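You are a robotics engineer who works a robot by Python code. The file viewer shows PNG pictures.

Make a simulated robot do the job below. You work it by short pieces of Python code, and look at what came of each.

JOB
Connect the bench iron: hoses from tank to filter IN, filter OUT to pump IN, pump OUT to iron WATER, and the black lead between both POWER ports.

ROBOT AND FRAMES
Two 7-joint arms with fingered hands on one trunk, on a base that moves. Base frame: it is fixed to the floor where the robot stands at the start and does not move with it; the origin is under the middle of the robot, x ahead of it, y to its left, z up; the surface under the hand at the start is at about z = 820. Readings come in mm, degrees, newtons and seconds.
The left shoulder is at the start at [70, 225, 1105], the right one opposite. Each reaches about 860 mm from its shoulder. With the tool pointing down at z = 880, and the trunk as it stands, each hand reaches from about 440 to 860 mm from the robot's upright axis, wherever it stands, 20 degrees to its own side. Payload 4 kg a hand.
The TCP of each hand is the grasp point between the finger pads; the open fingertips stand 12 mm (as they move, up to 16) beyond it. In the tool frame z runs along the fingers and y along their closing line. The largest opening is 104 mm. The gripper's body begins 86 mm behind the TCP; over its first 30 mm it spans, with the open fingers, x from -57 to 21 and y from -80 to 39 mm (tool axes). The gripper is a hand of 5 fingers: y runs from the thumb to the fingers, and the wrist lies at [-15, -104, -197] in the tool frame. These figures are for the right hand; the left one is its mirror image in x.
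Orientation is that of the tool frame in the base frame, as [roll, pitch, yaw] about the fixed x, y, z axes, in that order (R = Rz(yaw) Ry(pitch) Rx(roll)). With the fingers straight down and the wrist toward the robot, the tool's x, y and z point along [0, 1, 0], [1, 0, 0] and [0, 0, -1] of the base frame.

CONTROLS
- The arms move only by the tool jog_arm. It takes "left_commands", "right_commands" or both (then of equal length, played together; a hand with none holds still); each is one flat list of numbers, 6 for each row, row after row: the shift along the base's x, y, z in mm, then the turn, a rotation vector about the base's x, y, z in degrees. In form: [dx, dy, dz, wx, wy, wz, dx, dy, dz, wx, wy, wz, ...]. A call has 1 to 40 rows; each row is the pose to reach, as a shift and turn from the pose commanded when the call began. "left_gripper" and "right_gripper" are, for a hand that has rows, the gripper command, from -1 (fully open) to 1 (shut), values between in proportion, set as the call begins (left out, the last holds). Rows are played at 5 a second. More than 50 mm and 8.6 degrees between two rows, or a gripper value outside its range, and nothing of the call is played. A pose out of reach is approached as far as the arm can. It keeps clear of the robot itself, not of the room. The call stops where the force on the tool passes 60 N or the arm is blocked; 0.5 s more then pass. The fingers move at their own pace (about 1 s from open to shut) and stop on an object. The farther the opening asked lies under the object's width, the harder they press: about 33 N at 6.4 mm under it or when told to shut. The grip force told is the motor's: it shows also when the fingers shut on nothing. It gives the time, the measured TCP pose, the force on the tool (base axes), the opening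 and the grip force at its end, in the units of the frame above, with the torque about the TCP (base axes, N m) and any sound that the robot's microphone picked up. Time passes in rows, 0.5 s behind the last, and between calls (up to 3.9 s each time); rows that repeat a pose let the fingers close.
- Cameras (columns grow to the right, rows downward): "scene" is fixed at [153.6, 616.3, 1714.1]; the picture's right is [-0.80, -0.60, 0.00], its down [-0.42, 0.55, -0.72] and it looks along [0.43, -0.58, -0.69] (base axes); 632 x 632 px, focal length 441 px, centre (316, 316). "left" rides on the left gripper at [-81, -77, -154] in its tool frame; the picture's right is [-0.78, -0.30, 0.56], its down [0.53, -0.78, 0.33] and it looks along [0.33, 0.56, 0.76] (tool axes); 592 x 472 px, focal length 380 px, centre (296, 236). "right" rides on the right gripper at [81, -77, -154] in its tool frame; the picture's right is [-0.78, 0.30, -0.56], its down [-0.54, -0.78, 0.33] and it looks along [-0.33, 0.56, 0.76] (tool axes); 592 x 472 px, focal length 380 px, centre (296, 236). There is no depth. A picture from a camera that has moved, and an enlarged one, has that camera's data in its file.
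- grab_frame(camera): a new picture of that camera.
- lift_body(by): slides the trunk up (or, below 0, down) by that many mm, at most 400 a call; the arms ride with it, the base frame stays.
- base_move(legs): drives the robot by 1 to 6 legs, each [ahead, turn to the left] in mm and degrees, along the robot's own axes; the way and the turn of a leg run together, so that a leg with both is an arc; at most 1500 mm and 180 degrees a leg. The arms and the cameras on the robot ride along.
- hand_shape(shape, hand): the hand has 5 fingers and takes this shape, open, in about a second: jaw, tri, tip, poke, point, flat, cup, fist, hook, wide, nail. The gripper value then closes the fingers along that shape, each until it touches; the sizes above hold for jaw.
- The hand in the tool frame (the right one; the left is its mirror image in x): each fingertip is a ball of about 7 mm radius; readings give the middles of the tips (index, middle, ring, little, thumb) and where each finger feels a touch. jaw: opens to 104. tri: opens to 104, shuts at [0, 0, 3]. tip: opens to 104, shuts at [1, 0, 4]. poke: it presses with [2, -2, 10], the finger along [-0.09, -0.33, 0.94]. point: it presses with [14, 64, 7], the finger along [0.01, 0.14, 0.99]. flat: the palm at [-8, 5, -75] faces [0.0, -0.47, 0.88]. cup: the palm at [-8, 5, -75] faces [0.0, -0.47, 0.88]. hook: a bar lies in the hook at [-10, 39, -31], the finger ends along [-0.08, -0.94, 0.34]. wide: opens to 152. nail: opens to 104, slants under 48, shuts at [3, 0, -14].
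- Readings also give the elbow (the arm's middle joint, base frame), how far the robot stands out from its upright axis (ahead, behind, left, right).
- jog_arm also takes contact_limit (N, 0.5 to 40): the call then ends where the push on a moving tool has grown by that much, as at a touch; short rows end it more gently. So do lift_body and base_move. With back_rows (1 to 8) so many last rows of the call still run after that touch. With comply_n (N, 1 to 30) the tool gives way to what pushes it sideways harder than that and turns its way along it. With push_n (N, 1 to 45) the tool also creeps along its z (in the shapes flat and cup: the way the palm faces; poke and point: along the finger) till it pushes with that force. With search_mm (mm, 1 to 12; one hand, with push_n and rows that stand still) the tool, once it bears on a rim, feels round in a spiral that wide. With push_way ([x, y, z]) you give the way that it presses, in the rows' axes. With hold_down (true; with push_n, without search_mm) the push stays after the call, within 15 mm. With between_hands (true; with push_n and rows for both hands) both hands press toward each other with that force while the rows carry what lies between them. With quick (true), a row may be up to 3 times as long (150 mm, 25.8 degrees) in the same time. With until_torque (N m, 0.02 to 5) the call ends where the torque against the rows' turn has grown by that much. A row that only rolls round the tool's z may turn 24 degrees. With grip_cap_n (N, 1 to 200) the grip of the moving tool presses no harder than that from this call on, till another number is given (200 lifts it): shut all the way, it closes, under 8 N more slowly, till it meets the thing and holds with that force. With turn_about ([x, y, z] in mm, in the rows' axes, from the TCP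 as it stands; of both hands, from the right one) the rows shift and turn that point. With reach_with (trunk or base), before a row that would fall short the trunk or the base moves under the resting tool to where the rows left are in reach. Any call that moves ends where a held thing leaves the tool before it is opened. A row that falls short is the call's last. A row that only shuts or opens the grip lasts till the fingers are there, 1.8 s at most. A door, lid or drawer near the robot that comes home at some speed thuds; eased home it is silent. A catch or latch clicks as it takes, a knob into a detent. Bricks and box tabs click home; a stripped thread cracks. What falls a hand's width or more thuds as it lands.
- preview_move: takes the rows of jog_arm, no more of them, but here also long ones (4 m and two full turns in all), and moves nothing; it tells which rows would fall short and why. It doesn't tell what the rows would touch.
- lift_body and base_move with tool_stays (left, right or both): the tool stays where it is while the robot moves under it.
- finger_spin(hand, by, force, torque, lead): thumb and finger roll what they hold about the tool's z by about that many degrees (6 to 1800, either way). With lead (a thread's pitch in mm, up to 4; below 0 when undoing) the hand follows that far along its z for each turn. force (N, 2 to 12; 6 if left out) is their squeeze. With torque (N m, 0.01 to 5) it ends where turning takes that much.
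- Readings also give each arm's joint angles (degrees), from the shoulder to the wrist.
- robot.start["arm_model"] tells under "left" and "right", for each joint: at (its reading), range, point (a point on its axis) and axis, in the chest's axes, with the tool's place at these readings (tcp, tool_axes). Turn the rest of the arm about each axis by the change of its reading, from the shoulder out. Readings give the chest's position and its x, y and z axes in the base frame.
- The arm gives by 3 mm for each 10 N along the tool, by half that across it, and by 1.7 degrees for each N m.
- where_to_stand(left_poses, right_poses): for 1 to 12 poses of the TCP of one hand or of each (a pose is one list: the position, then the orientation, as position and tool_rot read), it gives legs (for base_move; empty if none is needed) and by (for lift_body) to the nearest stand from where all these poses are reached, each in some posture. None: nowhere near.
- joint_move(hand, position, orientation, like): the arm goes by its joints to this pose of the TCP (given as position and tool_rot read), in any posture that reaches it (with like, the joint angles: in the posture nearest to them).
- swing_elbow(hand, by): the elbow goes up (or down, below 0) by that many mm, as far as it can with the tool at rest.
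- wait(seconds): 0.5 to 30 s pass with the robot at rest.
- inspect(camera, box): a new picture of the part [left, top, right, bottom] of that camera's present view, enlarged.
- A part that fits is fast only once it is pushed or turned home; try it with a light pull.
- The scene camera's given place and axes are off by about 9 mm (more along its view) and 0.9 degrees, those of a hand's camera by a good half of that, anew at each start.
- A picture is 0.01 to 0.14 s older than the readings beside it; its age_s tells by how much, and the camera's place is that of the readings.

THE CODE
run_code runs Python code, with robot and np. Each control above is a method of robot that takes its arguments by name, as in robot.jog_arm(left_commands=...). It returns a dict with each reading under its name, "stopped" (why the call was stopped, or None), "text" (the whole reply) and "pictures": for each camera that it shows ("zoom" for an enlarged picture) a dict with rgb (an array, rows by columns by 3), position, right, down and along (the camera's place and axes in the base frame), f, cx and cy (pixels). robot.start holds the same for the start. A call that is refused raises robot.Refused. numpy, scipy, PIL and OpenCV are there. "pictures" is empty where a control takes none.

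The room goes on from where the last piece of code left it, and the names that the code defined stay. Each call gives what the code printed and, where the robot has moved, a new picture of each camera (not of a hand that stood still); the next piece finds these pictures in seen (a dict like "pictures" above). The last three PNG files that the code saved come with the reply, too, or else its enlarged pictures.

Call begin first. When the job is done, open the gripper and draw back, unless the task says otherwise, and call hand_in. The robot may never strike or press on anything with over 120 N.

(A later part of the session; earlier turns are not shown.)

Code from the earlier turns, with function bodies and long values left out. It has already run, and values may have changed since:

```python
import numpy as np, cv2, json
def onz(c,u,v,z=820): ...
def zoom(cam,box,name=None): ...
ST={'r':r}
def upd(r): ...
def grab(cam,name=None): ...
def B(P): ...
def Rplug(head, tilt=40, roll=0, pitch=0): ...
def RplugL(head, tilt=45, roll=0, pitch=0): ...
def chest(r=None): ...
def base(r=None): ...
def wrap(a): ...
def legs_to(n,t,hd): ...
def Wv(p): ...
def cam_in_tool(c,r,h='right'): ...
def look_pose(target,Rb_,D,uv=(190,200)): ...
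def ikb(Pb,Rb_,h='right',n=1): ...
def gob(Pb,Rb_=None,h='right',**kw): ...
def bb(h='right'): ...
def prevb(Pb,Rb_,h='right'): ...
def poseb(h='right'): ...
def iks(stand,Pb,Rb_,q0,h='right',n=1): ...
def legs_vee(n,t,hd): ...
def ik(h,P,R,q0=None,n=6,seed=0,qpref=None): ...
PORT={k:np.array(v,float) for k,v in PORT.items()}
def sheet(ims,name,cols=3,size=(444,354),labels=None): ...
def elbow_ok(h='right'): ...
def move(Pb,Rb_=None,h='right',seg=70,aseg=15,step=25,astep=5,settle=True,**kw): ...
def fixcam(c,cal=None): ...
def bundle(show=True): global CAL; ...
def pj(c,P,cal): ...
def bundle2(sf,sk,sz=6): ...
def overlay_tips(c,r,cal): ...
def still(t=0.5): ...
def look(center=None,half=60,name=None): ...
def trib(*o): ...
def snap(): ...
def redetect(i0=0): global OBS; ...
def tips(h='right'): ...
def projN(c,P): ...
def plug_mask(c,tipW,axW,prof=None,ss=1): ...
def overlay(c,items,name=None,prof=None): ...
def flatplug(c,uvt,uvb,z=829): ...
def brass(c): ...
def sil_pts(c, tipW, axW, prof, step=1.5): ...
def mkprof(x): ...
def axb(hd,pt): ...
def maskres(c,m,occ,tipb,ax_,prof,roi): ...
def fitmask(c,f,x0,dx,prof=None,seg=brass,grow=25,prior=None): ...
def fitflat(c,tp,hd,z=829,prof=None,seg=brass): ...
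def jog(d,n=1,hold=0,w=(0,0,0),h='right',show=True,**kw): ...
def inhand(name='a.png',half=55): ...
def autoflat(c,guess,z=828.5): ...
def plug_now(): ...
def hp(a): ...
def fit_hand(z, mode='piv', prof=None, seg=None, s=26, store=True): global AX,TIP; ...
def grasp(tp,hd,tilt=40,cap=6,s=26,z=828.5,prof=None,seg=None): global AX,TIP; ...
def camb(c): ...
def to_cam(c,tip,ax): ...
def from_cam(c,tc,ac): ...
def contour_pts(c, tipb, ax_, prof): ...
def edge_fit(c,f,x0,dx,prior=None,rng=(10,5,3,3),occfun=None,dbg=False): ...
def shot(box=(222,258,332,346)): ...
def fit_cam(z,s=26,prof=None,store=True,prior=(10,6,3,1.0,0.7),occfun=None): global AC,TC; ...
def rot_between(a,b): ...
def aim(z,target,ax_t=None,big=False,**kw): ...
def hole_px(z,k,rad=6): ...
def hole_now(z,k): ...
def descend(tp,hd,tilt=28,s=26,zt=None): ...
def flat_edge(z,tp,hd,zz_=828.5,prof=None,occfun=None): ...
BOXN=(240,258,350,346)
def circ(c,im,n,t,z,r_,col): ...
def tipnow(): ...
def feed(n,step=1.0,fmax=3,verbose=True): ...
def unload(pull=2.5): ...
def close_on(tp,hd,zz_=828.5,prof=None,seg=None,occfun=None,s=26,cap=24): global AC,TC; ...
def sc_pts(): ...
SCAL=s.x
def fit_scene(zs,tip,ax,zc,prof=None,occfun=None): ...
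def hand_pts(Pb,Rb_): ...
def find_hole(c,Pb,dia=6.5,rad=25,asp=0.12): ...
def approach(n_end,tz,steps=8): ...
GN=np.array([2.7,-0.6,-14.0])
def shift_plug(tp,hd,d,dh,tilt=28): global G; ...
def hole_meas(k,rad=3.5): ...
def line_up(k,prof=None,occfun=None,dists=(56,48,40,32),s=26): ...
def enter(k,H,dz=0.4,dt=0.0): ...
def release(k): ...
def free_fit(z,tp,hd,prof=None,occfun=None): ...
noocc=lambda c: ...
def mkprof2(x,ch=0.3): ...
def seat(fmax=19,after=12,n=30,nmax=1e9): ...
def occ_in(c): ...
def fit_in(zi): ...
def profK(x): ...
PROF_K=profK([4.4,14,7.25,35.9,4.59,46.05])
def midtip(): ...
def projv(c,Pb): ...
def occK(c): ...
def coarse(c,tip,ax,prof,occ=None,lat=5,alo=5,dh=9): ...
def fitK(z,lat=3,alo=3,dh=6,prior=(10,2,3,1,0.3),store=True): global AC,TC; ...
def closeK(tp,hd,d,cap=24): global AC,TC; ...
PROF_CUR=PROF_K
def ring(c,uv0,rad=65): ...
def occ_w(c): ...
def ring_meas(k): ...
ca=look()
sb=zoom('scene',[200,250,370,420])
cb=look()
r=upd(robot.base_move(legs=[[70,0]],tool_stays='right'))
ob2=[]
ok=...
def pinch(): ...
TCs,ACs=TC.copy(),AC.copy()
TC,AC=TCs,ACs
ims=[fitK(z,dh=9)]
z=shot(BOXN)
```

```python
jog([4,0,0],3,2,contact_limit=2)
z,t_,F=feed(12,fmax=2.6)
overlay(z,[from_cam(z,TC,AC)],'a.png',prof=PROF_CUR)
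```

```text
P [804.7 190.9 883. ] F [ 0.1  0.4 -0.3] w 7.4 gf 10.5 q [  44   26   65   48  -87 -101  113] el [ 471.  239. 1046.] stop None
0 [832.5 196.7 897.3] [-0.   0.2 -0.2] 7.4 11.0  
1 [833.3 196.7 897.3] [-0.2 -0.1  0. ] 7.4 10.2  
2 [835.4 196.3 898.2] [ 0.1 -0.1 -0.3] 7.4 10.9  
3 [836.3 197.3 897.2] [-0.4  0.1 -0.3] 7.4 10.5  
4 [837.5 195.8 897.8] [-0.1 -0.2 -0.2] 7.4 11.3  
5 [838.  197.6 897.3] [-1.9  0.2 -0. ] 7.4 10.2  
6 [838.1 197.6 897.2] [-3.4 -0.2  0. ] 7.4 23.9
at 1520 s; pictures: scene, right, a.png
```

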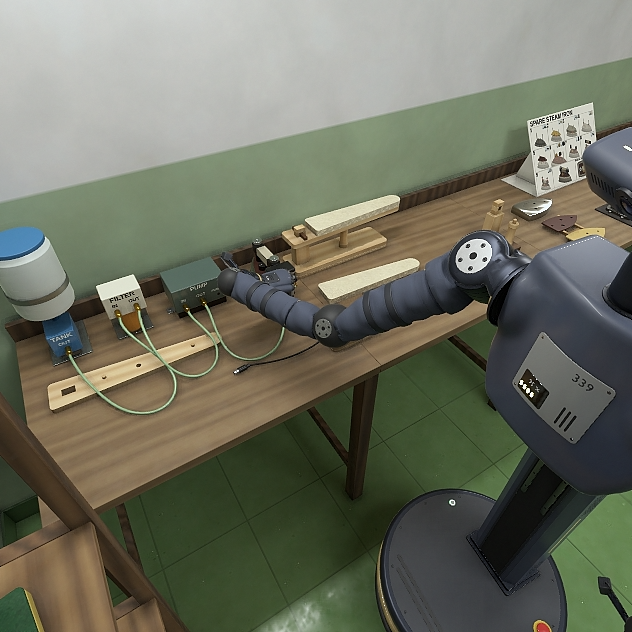

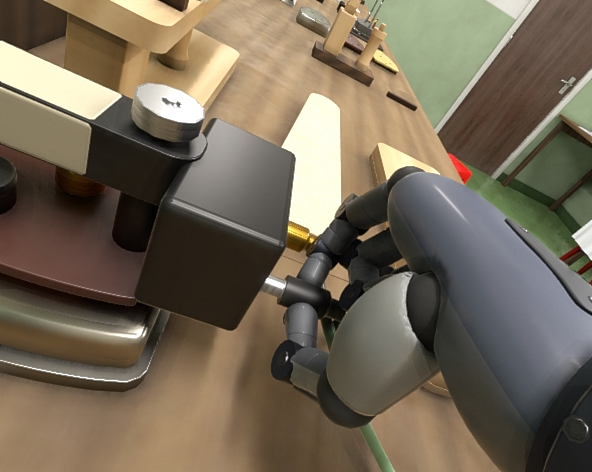

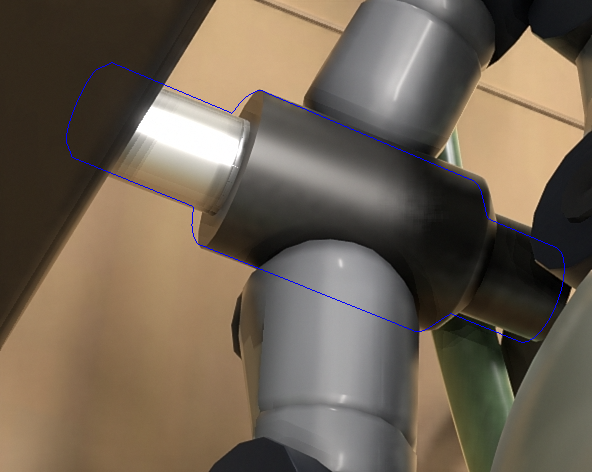

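```python
def probe(k,face,offs,base_tz,fmax=1.6):
    cur=np.zeros(2)
    for o in offs:
        r=jog([-4,0,0],2,2,show=False)
        z=shot(BOXN);T0=TC.copy();t0=from_cam(z,TC,AC)[0];fitK(z,dh=9);t1=from_cam(z,TC,AC)[0]
        dd=np.array(o)-cur-(t1-t0)[1:];cur=np.array(o,float)
        r=jog([0,dd[0],dd[1]],1,2,show=False);L=[]
        for i in range(12):
            r=jog([0.8,0,0],1,3,show=False);F=B(np.array(r['right_mean force']));c=fixcam(grab('right'));L.append(np.r_[from_cam(c,TC,AC)[0],F[0]])
            if F[0]<-fmax or L[-1][0]>face+3.2: break
        L=np.array(L);print('offset',o,'mean t,z',L[:,1:3].mean(0),'n',L[:,0],'F',L[:,3])
        if L[-1,0]>face+2.4: return True
    return False
ok=probe('ipow',837.6,[(1.1,1.1),(2.2,2.2),(-1.1,-1.1)],None);print(ok)
z=shot(BOXN);overlay(z,[from_cam(z,TC,AC)],'a.png',prof=PROF_CUR)
```

```text
coarse 1.8 [ 0.  -0.   0.6]
tip [835.4 194.8 896.6] head/pitch [-3.5 -0.2] was [0.  2.2] shift [-0.2 -0.  -0.2] err 0.53 329
offset (1.1, 1.1) mean t,z [197.1 899.2] n [837.7 837.5 837.4 838.7 838.7 840.8 841.3] F [-0.1 -0.2  0.2 -0.2  0.  -1.  -2. ]
True
at 1529 s; pictures: scene, a.png
```

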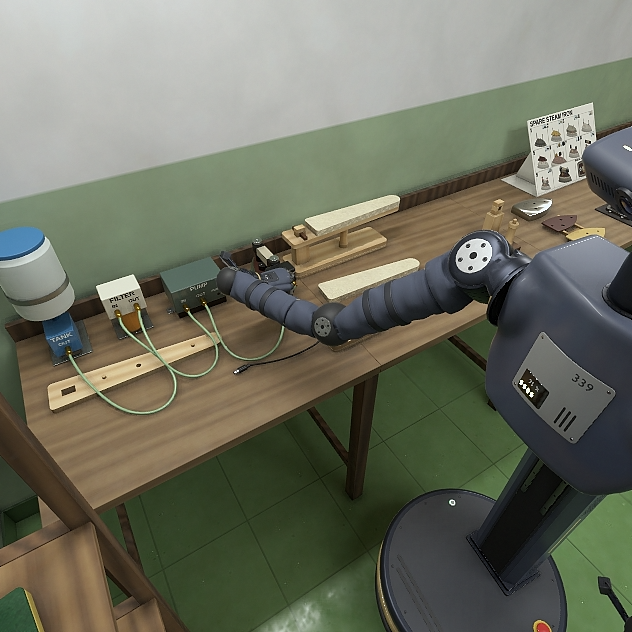

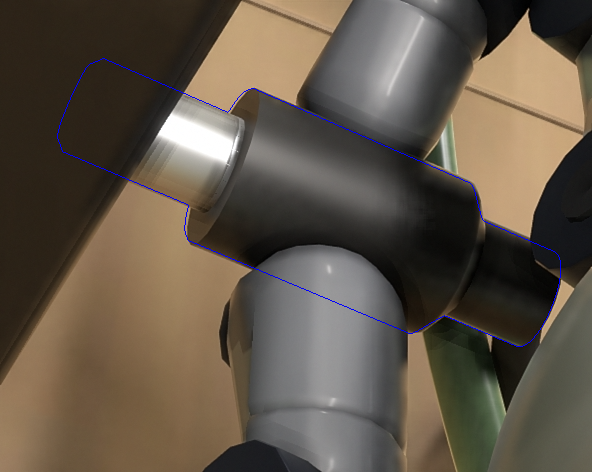

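```python
s0=zoom('scene',[240,230,320,310])
z,sn=seat(n=26,after=9,nmax=859);print(sn)
s1=zoom('scene',[240,230,320,310])
sheet([overlay(z,[from_cam(z,TC,AC)],prof=PROF_CUR),s0['rgb'],s1['rgb']],'a.png',cols=3,size=(560,500))
```

```text
0 [841.5 196.8 899. ] [-1.5  0.2  0.2] 7.0 11.0  
1 [842.5 198.7 897.6] [-2.5 -0.4 -0.2] 6.9 16.7  
2 [844.1 197.  898.7] [-0.9 -0.1  0.1] 7.3 11.4  
3 [844.4 196.7 899.1] [-0.5  1.5 -0.6] 7.0 24.1  
4 [845.9 197.7 899.8] [-2.   1.3 -0.6] 6.9 23.8  
5 [846.3 197.5 899.6] [-3.8  1.3 -1. ] 6.9 24.1  
6 [846.5 197.6 899.6] [-5.3  0.5  0. ] 6.9 24.2  
7 [845.3 197.1 898.7] [-6.8  0.3 -0.2] 6.9 24.1  
8 [847.3 197.9 899.2] [-8.7 -0.1 -0.5] 6.9 23.6  
9 [847.8 197.7 899.2] [-8.7  0.1 -0.4] 6.9 24.7  
10 [846.5 197.2 898.8] [-10.3  -0.4  -0.5] 6.9 23.8  
11 [847.  197.2 898.7] [-11.   -0.9  -0.8] 6.9 24.2  
12 [848.5 196.5 899.4] [-11.9  -0.5  -0.4] 6.9 24.1  
13 [849.7 198.1 899.4] [-11.1  -0.4  -0.5] 6.9 23.9  
14 [850.8 197.5 899.5] [-11.6  -0.2   0.5] 6.9 24.0  
15 [854.1 198.5 899.8] [-9.   0.1 -0. ] 6.9 24.7  ['heard: snap']
16 [854.5 198.4 899.8] [-8.9  1.  -0.1] 6.9 24.0  
17 [854.9 197.6 898.2] [-10.5   0.3  -0.6] 6.9 23.9  
True
at 1547 s; pictures: scene, right, a.png
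```

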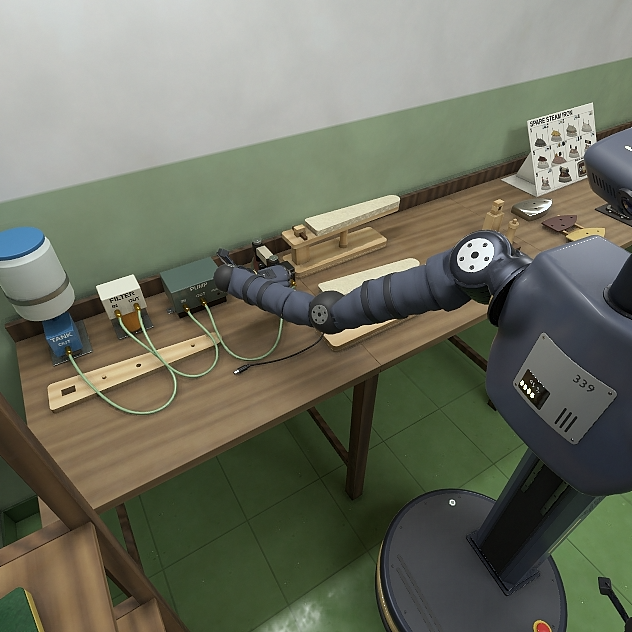

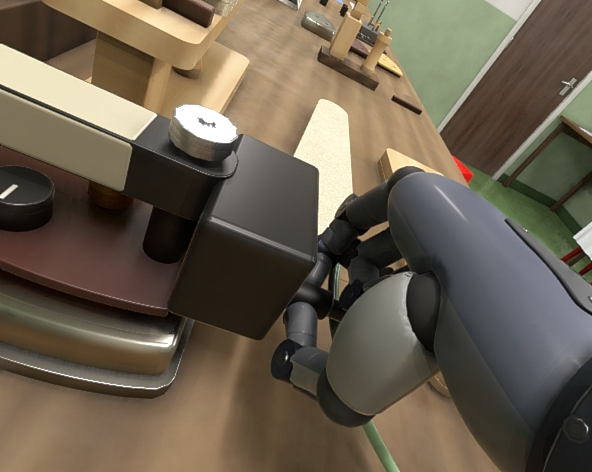

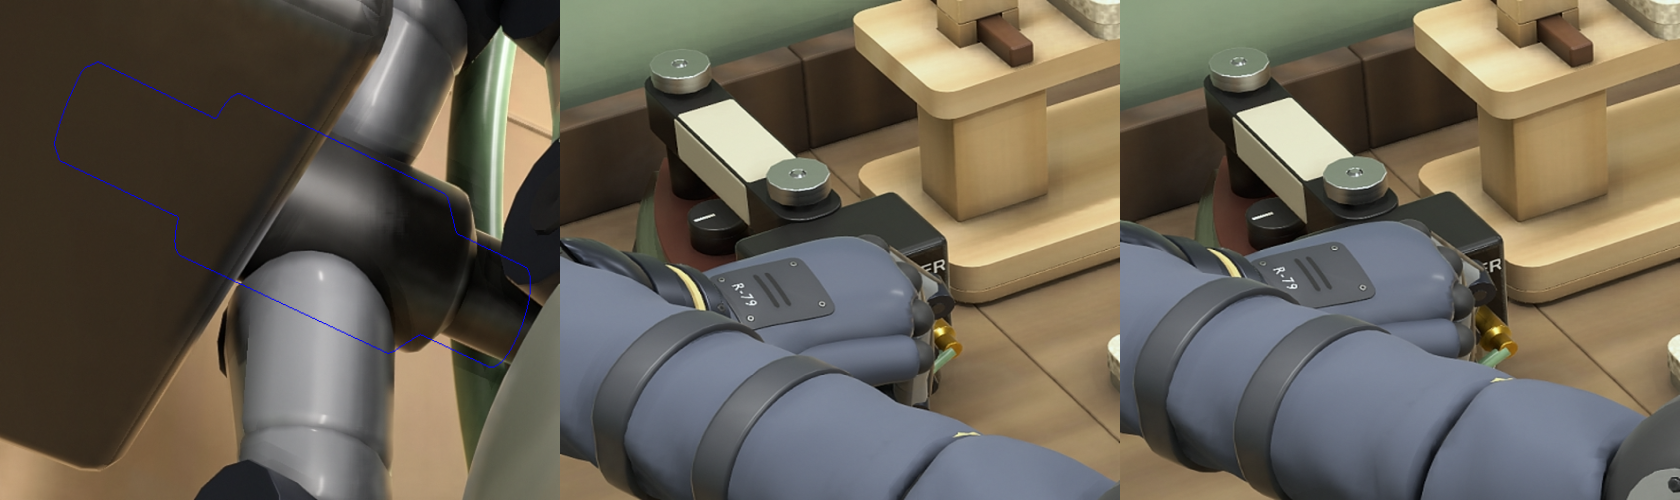

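```python
z=unload()
r=jog([1,0,0],1,1,show=False)
r=jog([0,0,0],1,5,right_gripper=0.52);print(r.get('right_touch'))
r=jog([-12,12,32],7,1,contact_limit=3);print(r.get('right_touch'))
if not r['stopped']: r=jog([-45,10,25],7,1,contact_limit=3)
if not r['stopped']: ok=move([725,215,945],Rplug(0,20,-5),step=10,astep=3,contact_limit=3)
z=look(PORT['ipow']-[15,15,0],70,'a.png')
```

```text
back -3.0 [854.7 198.6 899.5] [-5.   1.3 -0.2]  
back -3.0 [853.4 198.2 897.3] [-1.1  2.2 -0.2]  
back -1.4 [853.1 198.2 897.2] [ 1.7  2.5 -0.1]  
back -0.7 [852.9 199.1 898.2] [3.7 3.4 0.2]  
P [825.2 193.3 884.7] F [ 0.1  0.8 -0.1] w 25.7 gf 0.1 q [  46   31   64   39  -86 -100  116] el [ 495.  237. 1060.] stop None
None
P [810.2 203.7 918.3] F [-0.3 -0.3  0.6] w 25.7 gf 0.0 q [  46   27   61   48  -88 -103  110] el [ 480.  248. 1058.] stop None
None
P [765.9 214.5 943.1] F [ 0.7 -0.8 -0.8] w 25.7 gf 0.1 q [  49   17   65   64  -97 -103  103] el [ 428.  279. 1050.] stop None
P [726.7 214.7 944.5] F [ 0.4 -0.1  0.1] w 25.7 gf 0.1 q [ 46   3  67  93 -87 -93  93] el [ 350.  290. 1024.] stop None
at 1562 s; pictures: scene, right, a.png
```

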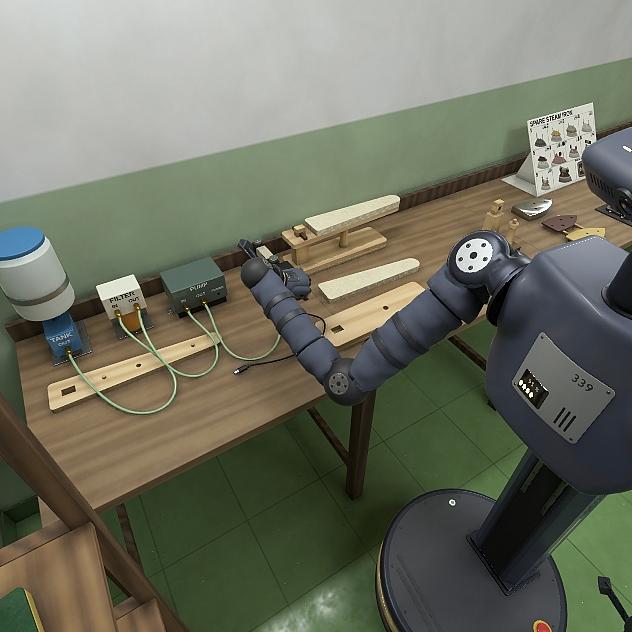

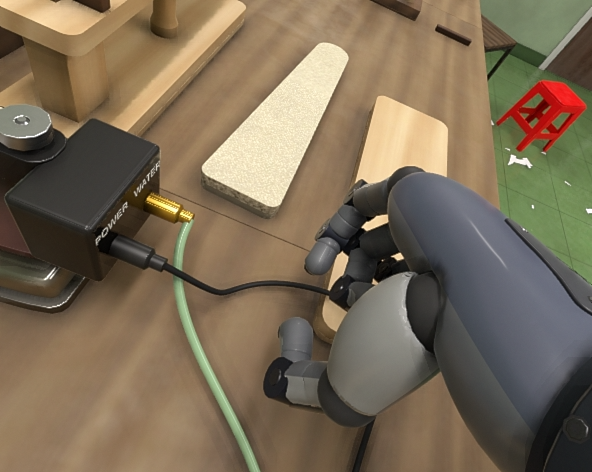

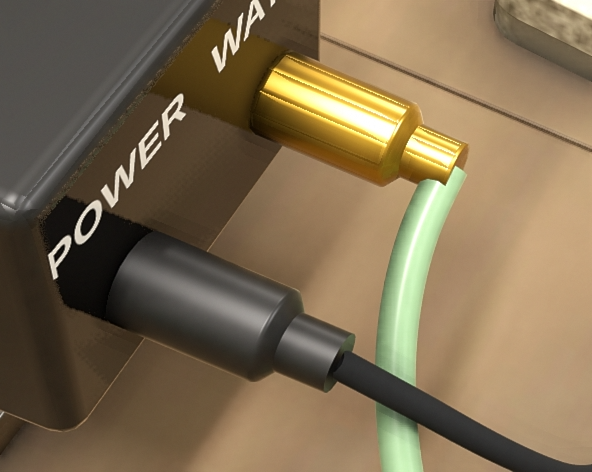

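```python
sc=fixcam(seen['scene'],SCAL);print(B(onz(sc,234,373,828)),B(onz(sc,249,366,828)))
ok=move([660,290,945],Rplug(40,20,0),step=15,astep=4,contact_limit=3)
r=upd(robot.base_move(legs=[[-60,0]],tool_stays='right'));print(r['stopped']);print(base())
ok=move([640,375,885],Rplug(98,20,0),step=15,astep=4,contact_limit=3,right_gripper=0.47)
z=look([645,405,828],60,'a.png')
```

```text
[656.8 427.4 828. ] [658.4 383.9 828. ]
P [660.4 290.1 946.2] F [-0.2  0.1 -0.3] w 25.7 gf 0.1 q [ 25  -4  48 115 -57 -96  69] el [296. 205. 954.] stop None
None
[ 53.  -49.1  84.1]
P [641.5 374.6 885.9] F [ 0.5  0.1 -0.1] w 27.4 gf 0.1 q [  8  16  30 103  -5 -79  53] el [393.  42. 937.] stop None
at 1576 s; pictures: scene, right, left, a.png
```

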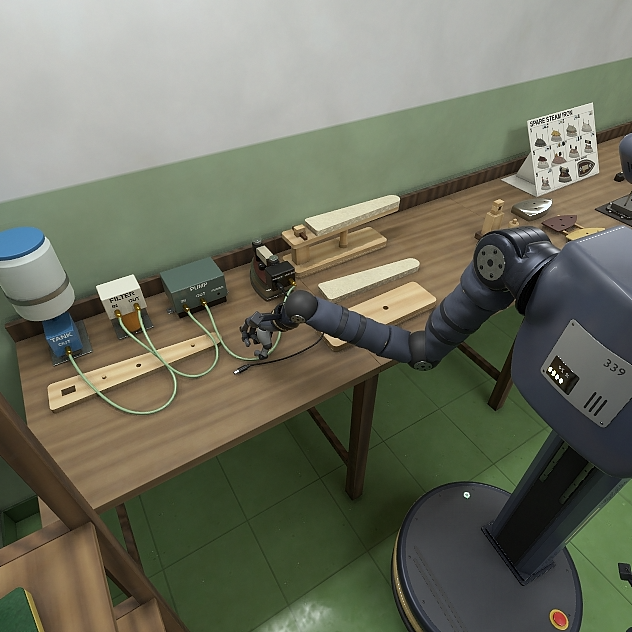

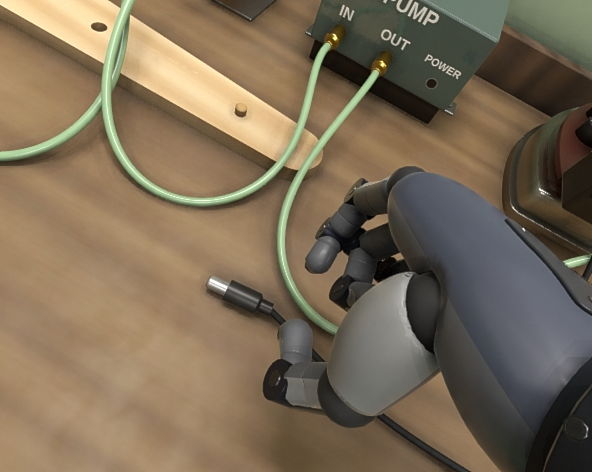

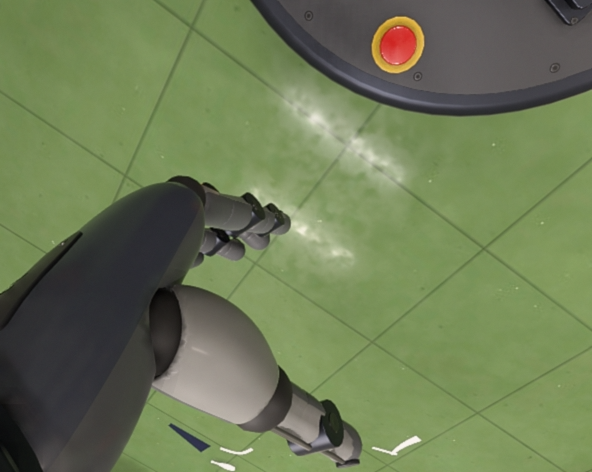

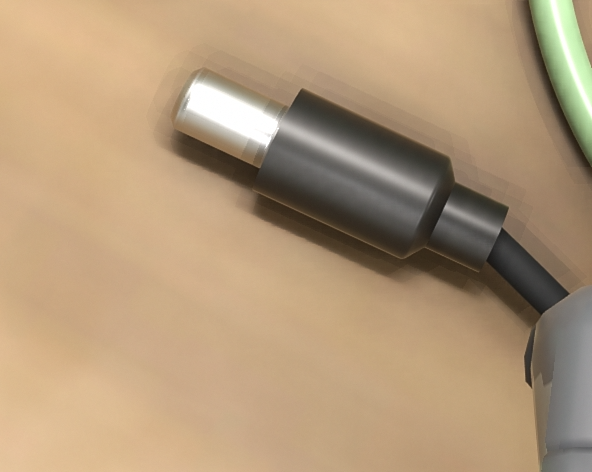

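```python
a,d_,h=flatplug(z,(187,98),(497,238),828.4)
t_,a_=coarse(z,a,axb(h,0),PROF_K);tp,hd=flat_edge(z,t_,hp(a_)[0],828.4,PROF_K,noocc)
free_fit(z,tp,hd,PROF_K,noocc)
G=GN
ok=descend(tp,hd,tilt=20)
zz=shot((225,240,365,352));t_,a_=coarse(zz,tp,axb(hd,0),PROF_K);tp,hd=flat_edge(zz,t_,hp(a_)[0],828.4,PROF_K,noocc)
P,R=poseb();d=(tp-axb(hd,0)*26)-(P+R@G);print('offset',d)
overlay(zz,[(tp,axb(hd,0))],'a.png',prof=PROF_K)
```

```text
tip [653.7 427.4 828.4] len 45.7 head 96.2
coarse 2.38 [ 0.  -0.2  1. ]
edge fit [653.8 428.1  95.4] 0.49 379
free fit [653.7 427.9 828.8] [94.6 -1.9] mid [655.8 402.  829.7] 0.52 378
P [659.1 394.9 859.8] F [ 0.2 -0.  -0.3] w 27.4 gf 0.0 q [ 12  16  29  94  -8 -74  55] el [392.  61. 943.] stop None
P [654.9 404.  826.1] F [ 0.3 -0.1 -0.1] w 27.4 gf 0.0 q [ 12  15  28  89 -11 -68  58] el [384.  64. 944.] stop None
P [657.9 406.7 814.2] F [0.9 0.1 1.5] w 28.5 gf 0.1 q [ 12  15  28  86 -11 -66  58] el [384.  64. 944.] stop stopped in row 14 (right hand): the force on the tool changed by as much as was asked; the commanded pose now lies on the row's line, as far along as the tool got
touch [None, None, None, None, [-2.5, -24.2, -7.3]] goal [656.7 404.5 815.9]
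[[678.3 405.4 827.3]
 [637.2 401.  828.5]]
coarse 2.1 [ 0.   1.  -0.2]
edge fit [653.  427.8  95.2] 0.51 360
offset [-2.1 -2.4 -0.3]
at 1583 s; pictures: scene, right, a.png
```

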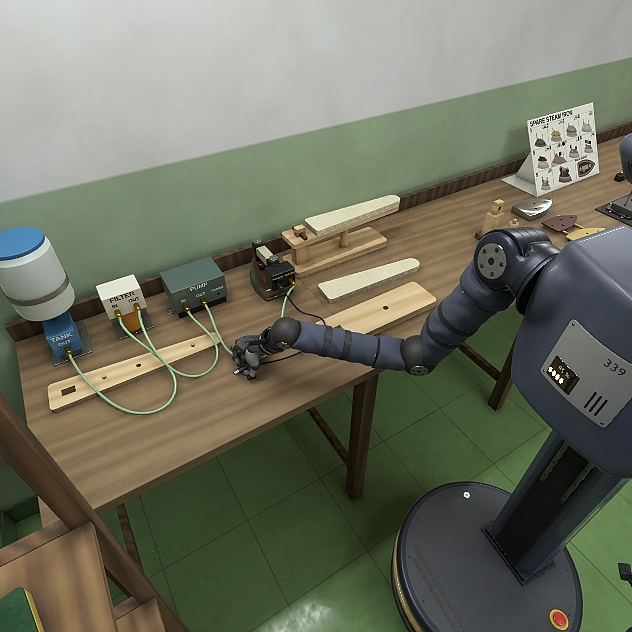

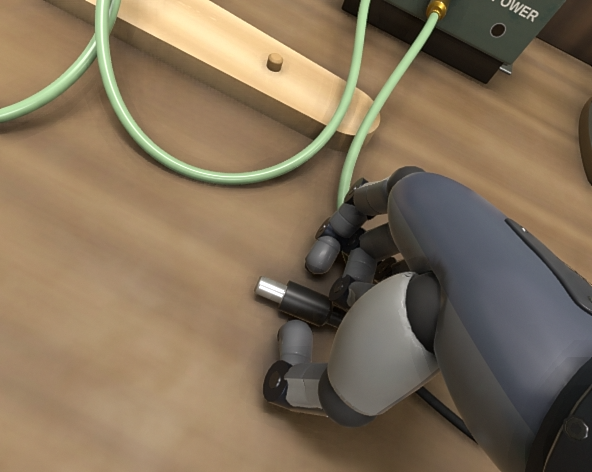

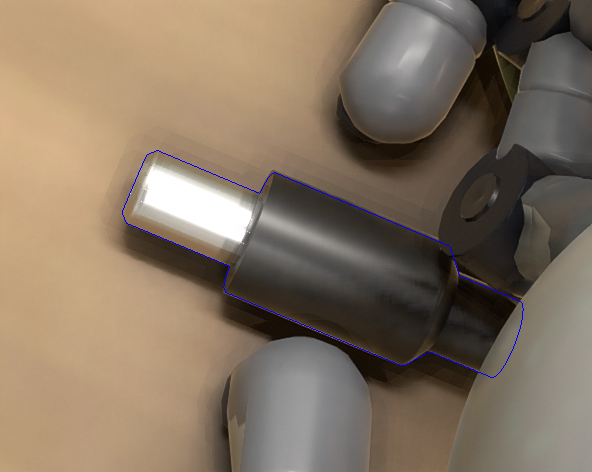

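```python
ok=closeK(tp,hd,d);print(ok,pinch())
```

```text
P [655.8 404.7 814.2] F [-0.2 -0.1  2.1] w 28.3 gf 0.0 q [ 11  14  28  87 -11 -66  58] el [382.  62. 941.] stop None
[None, None, None, None, [-1.9, -24.2, -7.8]]
P [655.4 404.4 813.9] F [-0.2 -0.   2.8] w 9.9 gf 5.0 q [ 11  14  28  87 -11 -66  58] el [381.  63. 941.] stop None
[[2.3, 7.4, -12.0], None, None, None, [1.9, -8.8, -13.7]]
coarse 1.53 [ 0.  -0.2  0.6]
edge fit [653.5 428.2  95. ] 0.52 327
[-19.7  19.3 182.6] [-0.9 -0.4 -0.1]
P [656.  402.2 819.7] F [ 0.2  0.3 -0.1] w 9.3 gf 3.7 q [ 11  14  28  88 -11 -67  58] el [380.  61. 938.] stop None
[[3.9, 6.2, -12.8], None, None, None, [3.0, -7.7, -15.1]]
P [655.5 403.4 821.4] F [ 0.1 -0.3 -0. ] w 9.3 gf 5.4 q [ 11  14  28  88 -11 -67  58] el [380.  65. 942.] stop None
P [656.5 404.3 822.4] F [ 0.  -0.1  0. ] w 8.7 gf 10.7 q [ 11  14  28  88 -11 -67  58] el [380.  65. 942.] stop None
coarse 1.58 [ 4.5 -0.3 -0.2]
tip [652.4 429.1 837.3] head/pitch [98.   0.3] was [99.3  0. ] shift [-0.1  0.1 -0.4] err 0.8 386
[-20.   20.2 181.5] [-0.9 -0.4 -0.1]
True [  4.2  29.5 183.7]
at 1594 s; pictures: scene, right, a.png
```

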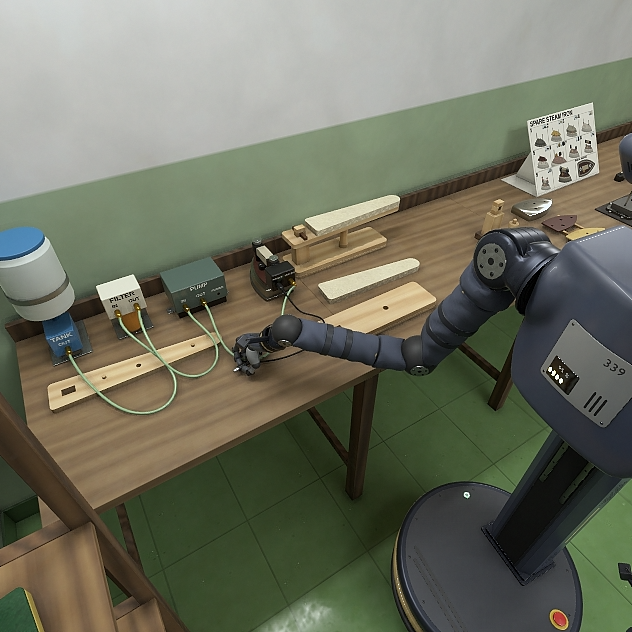

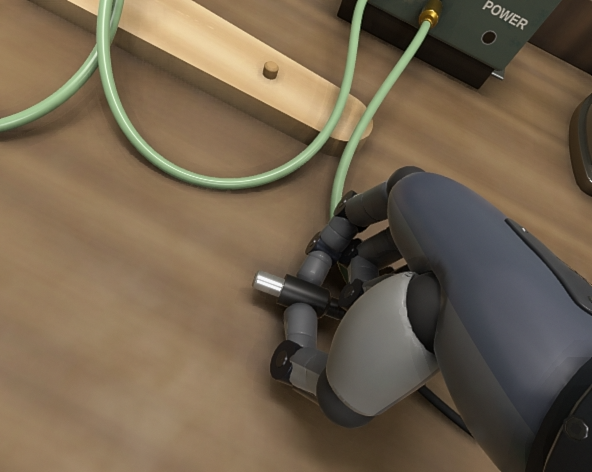

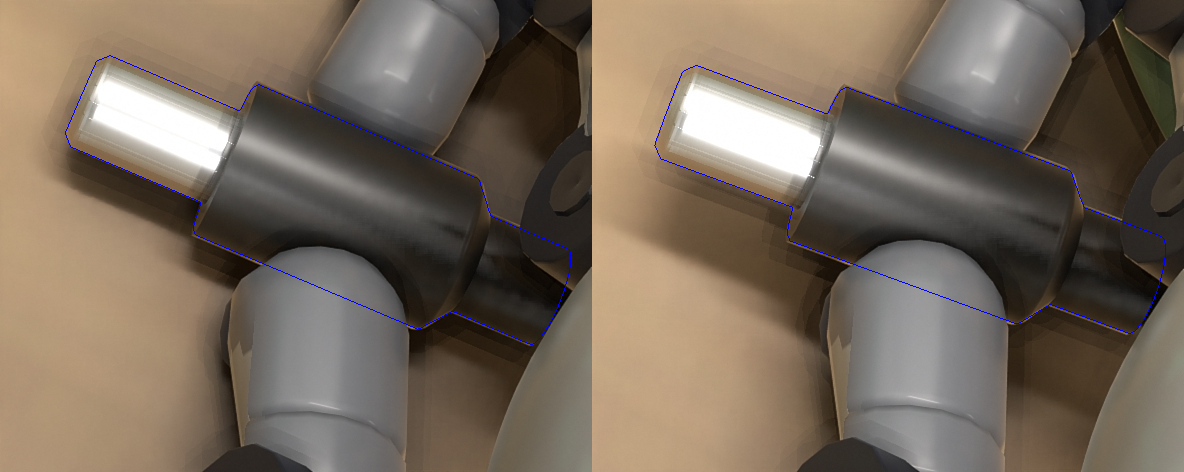

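```python
r=jog([-5,0,60],9,1,contact_limit=3)
ok=move([700,390,900],Rplug(60,20,8),step=10,astep=4,contact_limit=3)
if ok:
    r=upd(robot.base_move(legs=[[110,0]],tool_stays='right'));print(r['stopped']);print(base())
    ok=move([760,365,902],Rplug(20,20,18),step=10,astep=4,contact_limit=3)
if ok:
    r=upd(robot.base_move(legs=[[90,0]],tool_stays='right'));print(r['stopped']);print(base())
    ok=move([815,352,890],Rplug(0,20,25),step=10,astep=4,contact_limit=3)
z=shot(BOXN);im=fitK(z,dh=9);print(TC,pinch())
zh=look(PORT['ppow'],50)
sheet([im,zh['rgb']],'a.png',cols=2,size=(592,472))
```

```text
P [650.6 403.6 883. ] F [-0.5  0.8  0.3] w 8.7 gf 10.8 q [ 14  16  29  96 -10 -78  55] el [390.  76. 947.] stop None
P [699.5 389.5 900.1] F [-0.1 -0.1 -0. ] w 8.6 gf 10.8 q [ 28  14  33  84 -30 -91  78] el [392. 147. 975.] stop None
None
[62.5 58.2 84. ]
P [759.  364.9 898.9] F [-0.3  0.2 -0.7] w 8.3 gf 10.6 q [  29   16   52   89  -37 -102   97] el [409. 253. 974.] stop None
None
[ 74.5 148.7  83.9]
P [814.1 352.8 889.6] F [-0.  -0.5 -0.6] w 8.2 gf 10.5 q [  27   20   67   88  -35 -100  104] el [448. 325. 977.] stop None
coarse 1.98 [-1.5  0.3 -0.2]
tip [840.5 349.3 904.4] head/pitch [1.4 1.2] was [1.  1.6] shift [-0.   0.1  0.2] err 0.49 399
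[-19.9  20.1 181.9] [  4.1  29.8 183.9]
at 1614 s; pictures: scene, right, left, a.png
```

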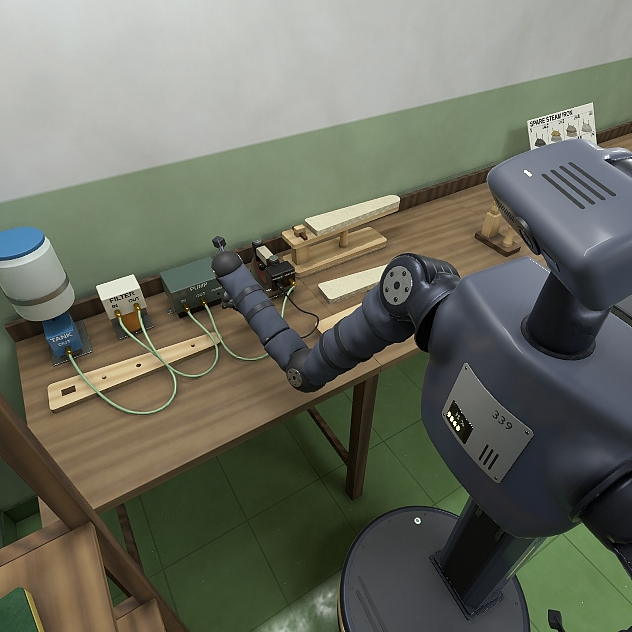

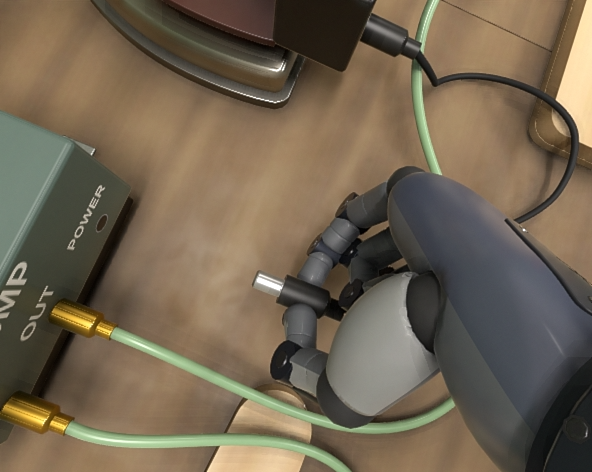

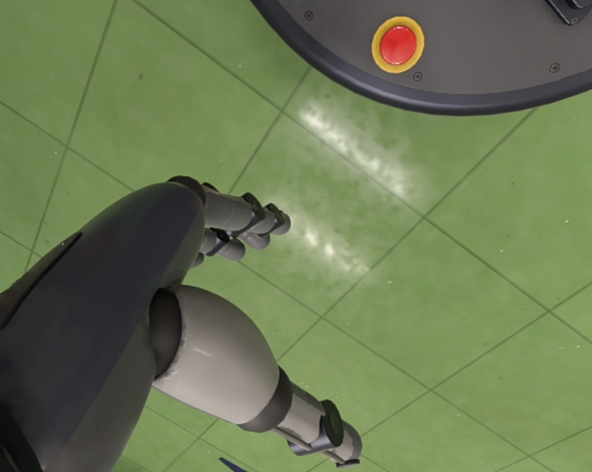

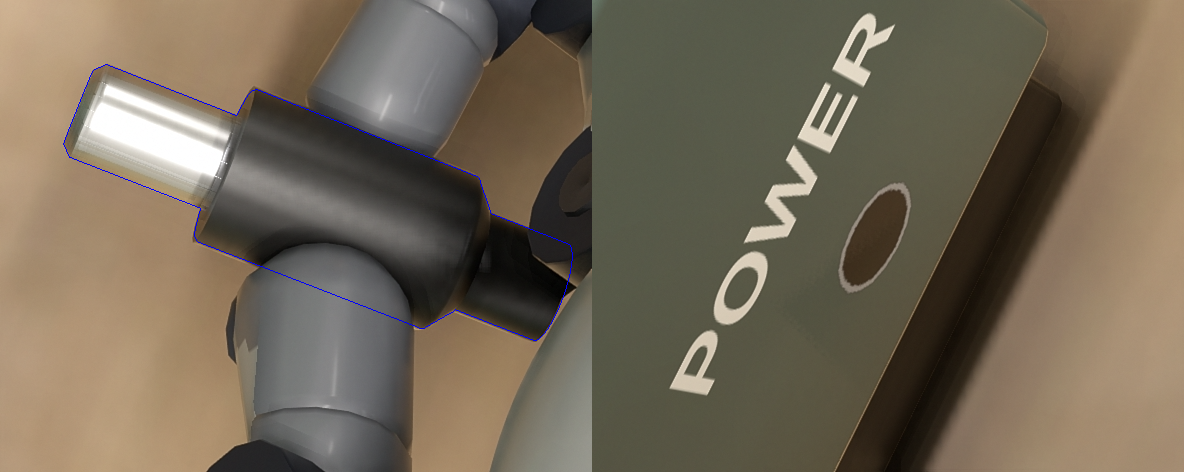

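```python
aim(z,PORT['ppow']-[58,0,0],[1,0,0],big=True,contact_limit=3)
z=shot(BOXN);ims=[fitK(z,dh=9)]
aim(z,PORT['ppow']-[56,0,0.8],[1,0,0]);Hs=[]
for d in [0,8,8,8]:
    if d: r=jog([d,0,0],2,2,show=False)
    zh,H=hole_meas('ppow');t_,a_=from_cam(zh,TC,AC);print('hole',H,'tip',t_,np.array(hp(a_)));ims.append(zh['rgb'])
    if H is not None: Hs.append(H)
H=np.mean(Hs,axis=0);print(H)
approach(H[0]-6,[H[1],865.6])
z=shot(BOXN);ims.append(fitK(z,dh=9));print(TC,pinch());print(ST['r'].get('right_touch'))
fit_cam(z,prof=PROF_K,prior=(10,10,3,1,10),occfun=occK,store=False)
sheet(ims,'a.png',cols=3)
```

```text
P [846.1 357.6 851.4] F [-0.1 -0.1 -0.5] w 8.2 gf 10.4 q [ 29  24  68  74 -35 -93 108] el [472. 323. 997.] stop None
coarse 1.89 [ 0.  -0.   0.2]
tip [872.  352.3 865.2] head/pitch [-0.1 -0.3] was [-0.1 -0.4] shift [-0.  -0.2  0.2] err 0.55 408
P [850.4 356.8 851.9] F [0.2 0.3 0. ] w 8.1 gf 10.1 q [ 29  25  68  73 -35 -92 109] el [471. 321. 997.] stop None
hole [931.1 351.4 866.4] tip [876.1 351.6 865.6] [-0.   0.4]
hole [930.9 352.7 866.4] tip [883.3 352.8 865.9] [-0.1  0.4]
hole [930.7 352.9 866.4] tip [890.2 352.9 867.1] [-0.   0.4]
hole [931.8 353.4 866.4] tip [899.3 353.1 866. ] [-0.   0.4]
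[931.1 352.6 866.4]
t [353.1 353.6 353.3 352.6 353.5 353.3 352.2 352.7 352.5] z [866.  865.8 865.2 866.5 865.5 865.8 865.8 867.  866.7] n 924.7669122406635
correct [-0.4 -0.5]
coarse 1.77 [ 1.5 -0.   0.6]
tip [926.1 352.8 865. ] head/pitch [0.6 0.5] was [1.4 0.2] shift [-0.  -0.2  0.1] err 0.5 424
[-20.5  20.4 182. ] [  3.7  29.8 184.1]
[[4.2, 5.6, -12.7], None, None, None, [2.7, -7.9, -14.5]]
tip [926.1 352.8 864.7] head/pitch [0.6 0.4] was [0.6 0.5] shift [0.  0.  0.3] err 0.48 421
at 1630 s; pictures: scene, right, a.png
```

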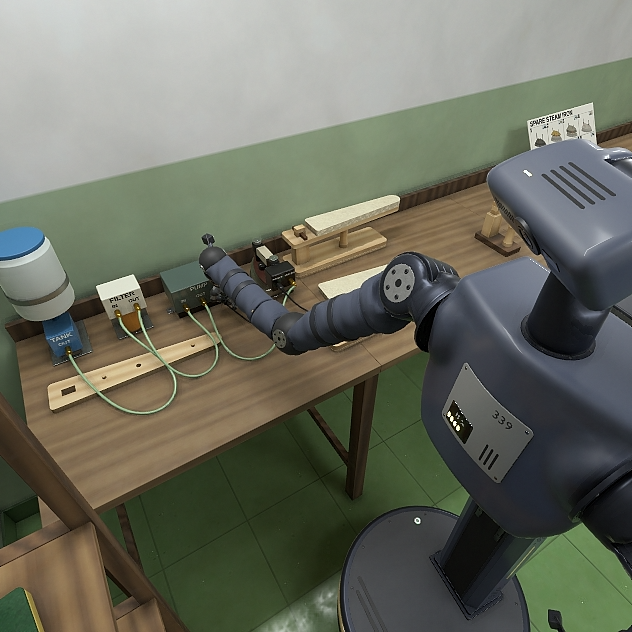

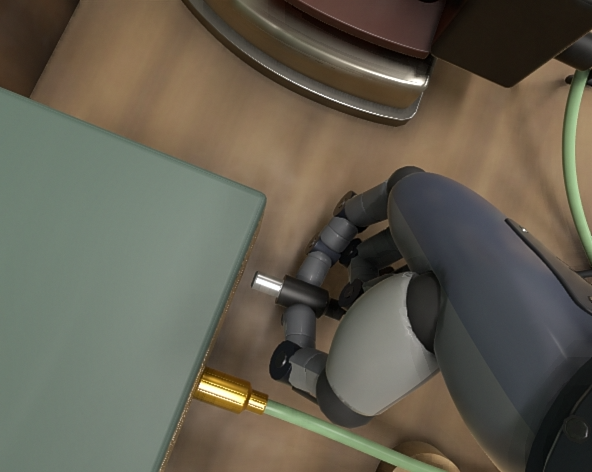

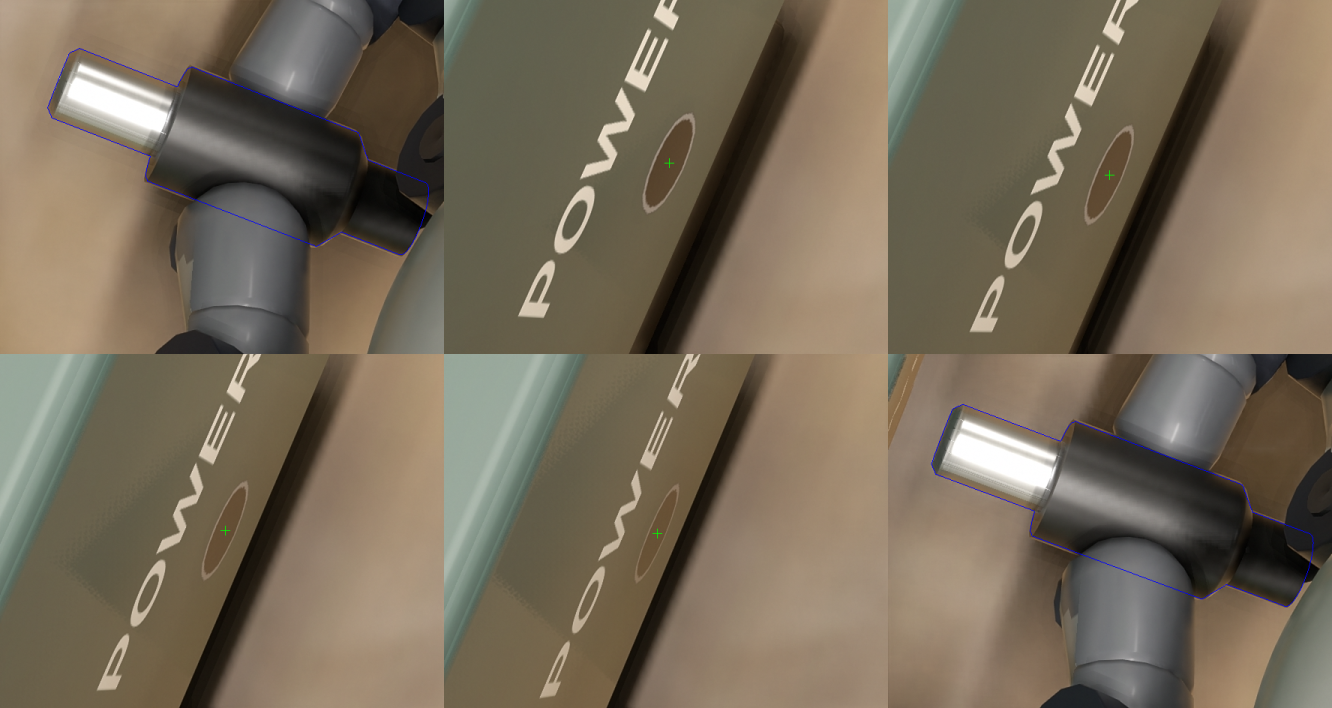

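```python
z,t_,F=feed(10,fmax=1.8)
overlay(z,[from_cam(z,TC,AC)],'a.png',prof=PROF_CUR)
```

```text
0 [927.1 352.4 865.5] [ 0.3  0.2 -0.2] 8.2 10.7  
1 [927.4 353.8 866.3] [-0.2 -0.1 -0. ] 8.2 10.8  
2 [928.2 351.7 864.6] [ 0.1 -0.1 -0.1] 8.2 10.4  
3 [930.8 353.  865.1] [ 0.1 -0.2 -0.2] 8.2 11.4  
4 [929.9 352.9 865.7] [-0.1 -0.  -0.3] 8.2 10.7  
5 [932.3 352.4 865.7] [ 0.3  0.2 -0.1] 8.2 10.8  
6 [932.6 353.2 864.8] [-0.3  0.1 -0.5] 8.2 10.6  
7 [933.7 352.9 865.5] [-1.1  0.3 -0.1] 8.2 10.5  
8 [934.2 352.3 865.7] [-1.5  0.4  0.4] 8.2 10.7  
9 [935.1 353.4 864.5] [-2.1 -0.5 -0.3] 7.6 11.0
at 1639 s; pictures: scene, right, a.png
```

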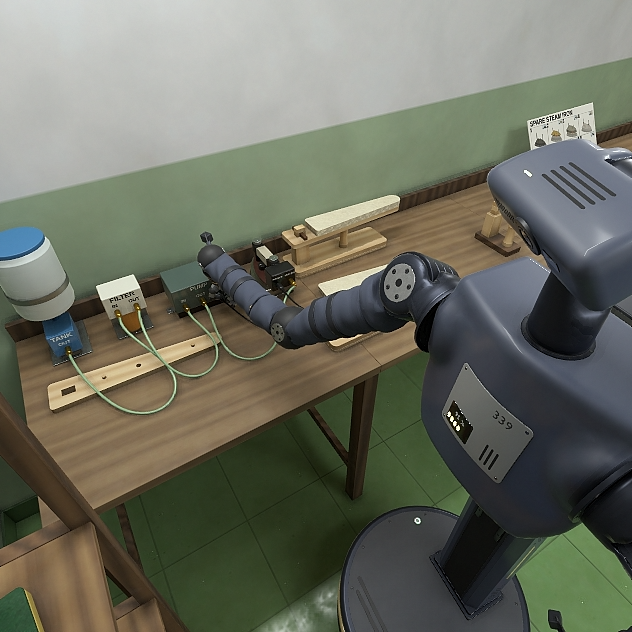

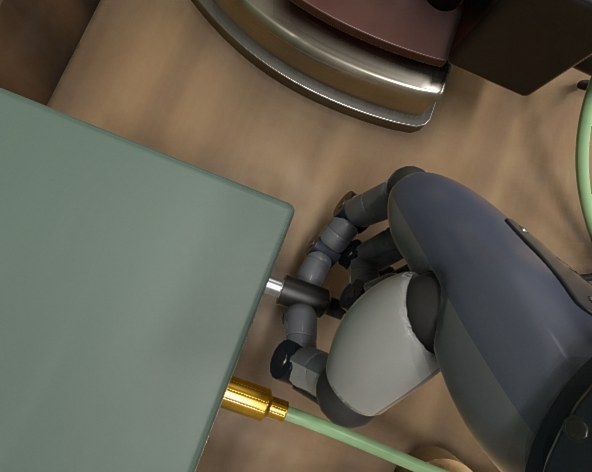

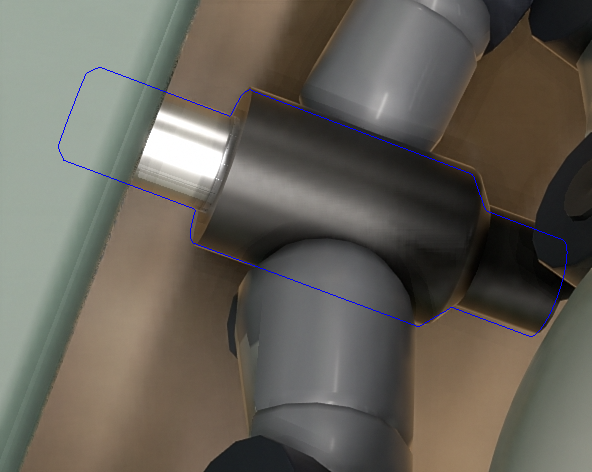

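```python
z,sn=seat(n=24,after=11);print(sn)
overlay(z,[from_cam(z,TC,AC)],'a.png',prof=PROF_CUR)
```

```text
0 [935.4 353.5 864.9] [-2.2  0.5 -0.1] 7.5 24.1  
1 [935.7 353.2 865. ] [-2.5  0.6  0.2] 7.1 24.3  
2 [937.6 352.9 866.7] [-4.1  0.3  0.4] 7.1 23.7  
3 [938.5 352.5 865.8] [-3.2  0.8  0.6] 7.1 23.9  
4 [939.6 353.2 865.7] [-3.5  0.5  0.5] 7.1 23.6  
5 [939.8 353.4 865.7] [-3.8  0.2 -0.1] 7.1 24.7  
6 [940.5 351.9 864.7] [-5.1 -0.4 -0.2] 7.1 24.7  
7 [940.9 351.9 864.6] [-5.4  0.2  0.4] 7.1 24.2  
8 [941.7 352.4 866.2] [-7.1  0.6  0.1] 7.1 23.9  
9 [942.4 352.6 865.5] [-8.7  0.8  0. ] 7.1 24.0  
10 [942.5 352.6 865.3] [-9.9  1.9 -0.1] 7.7 24.5  
11 [943.3 352.4 864.3] [-10.7   0.4   0.1] 7.7 24.2  
12 [943.7 352.5 864.1] [-11.9   0.4   0.5] 7.8 23.7  
13 [943.3 352.7 866.1] [-12.2   0.7  -0.3] 7.8 23.9  
14 [945.3 353.6 865.4] [-9.   0.5  0.6] 7.9 24.1  ['heard: snap']
15 [945.7 353.6 865.5] [-10.7   1.9   1. ] 8.0 24.0  
16 [946.6 352.6 864.2] [-12.5   1.4   0.7] 7.9 24.0  
True
at 1655 s; pictures: scene, right, a.png
```

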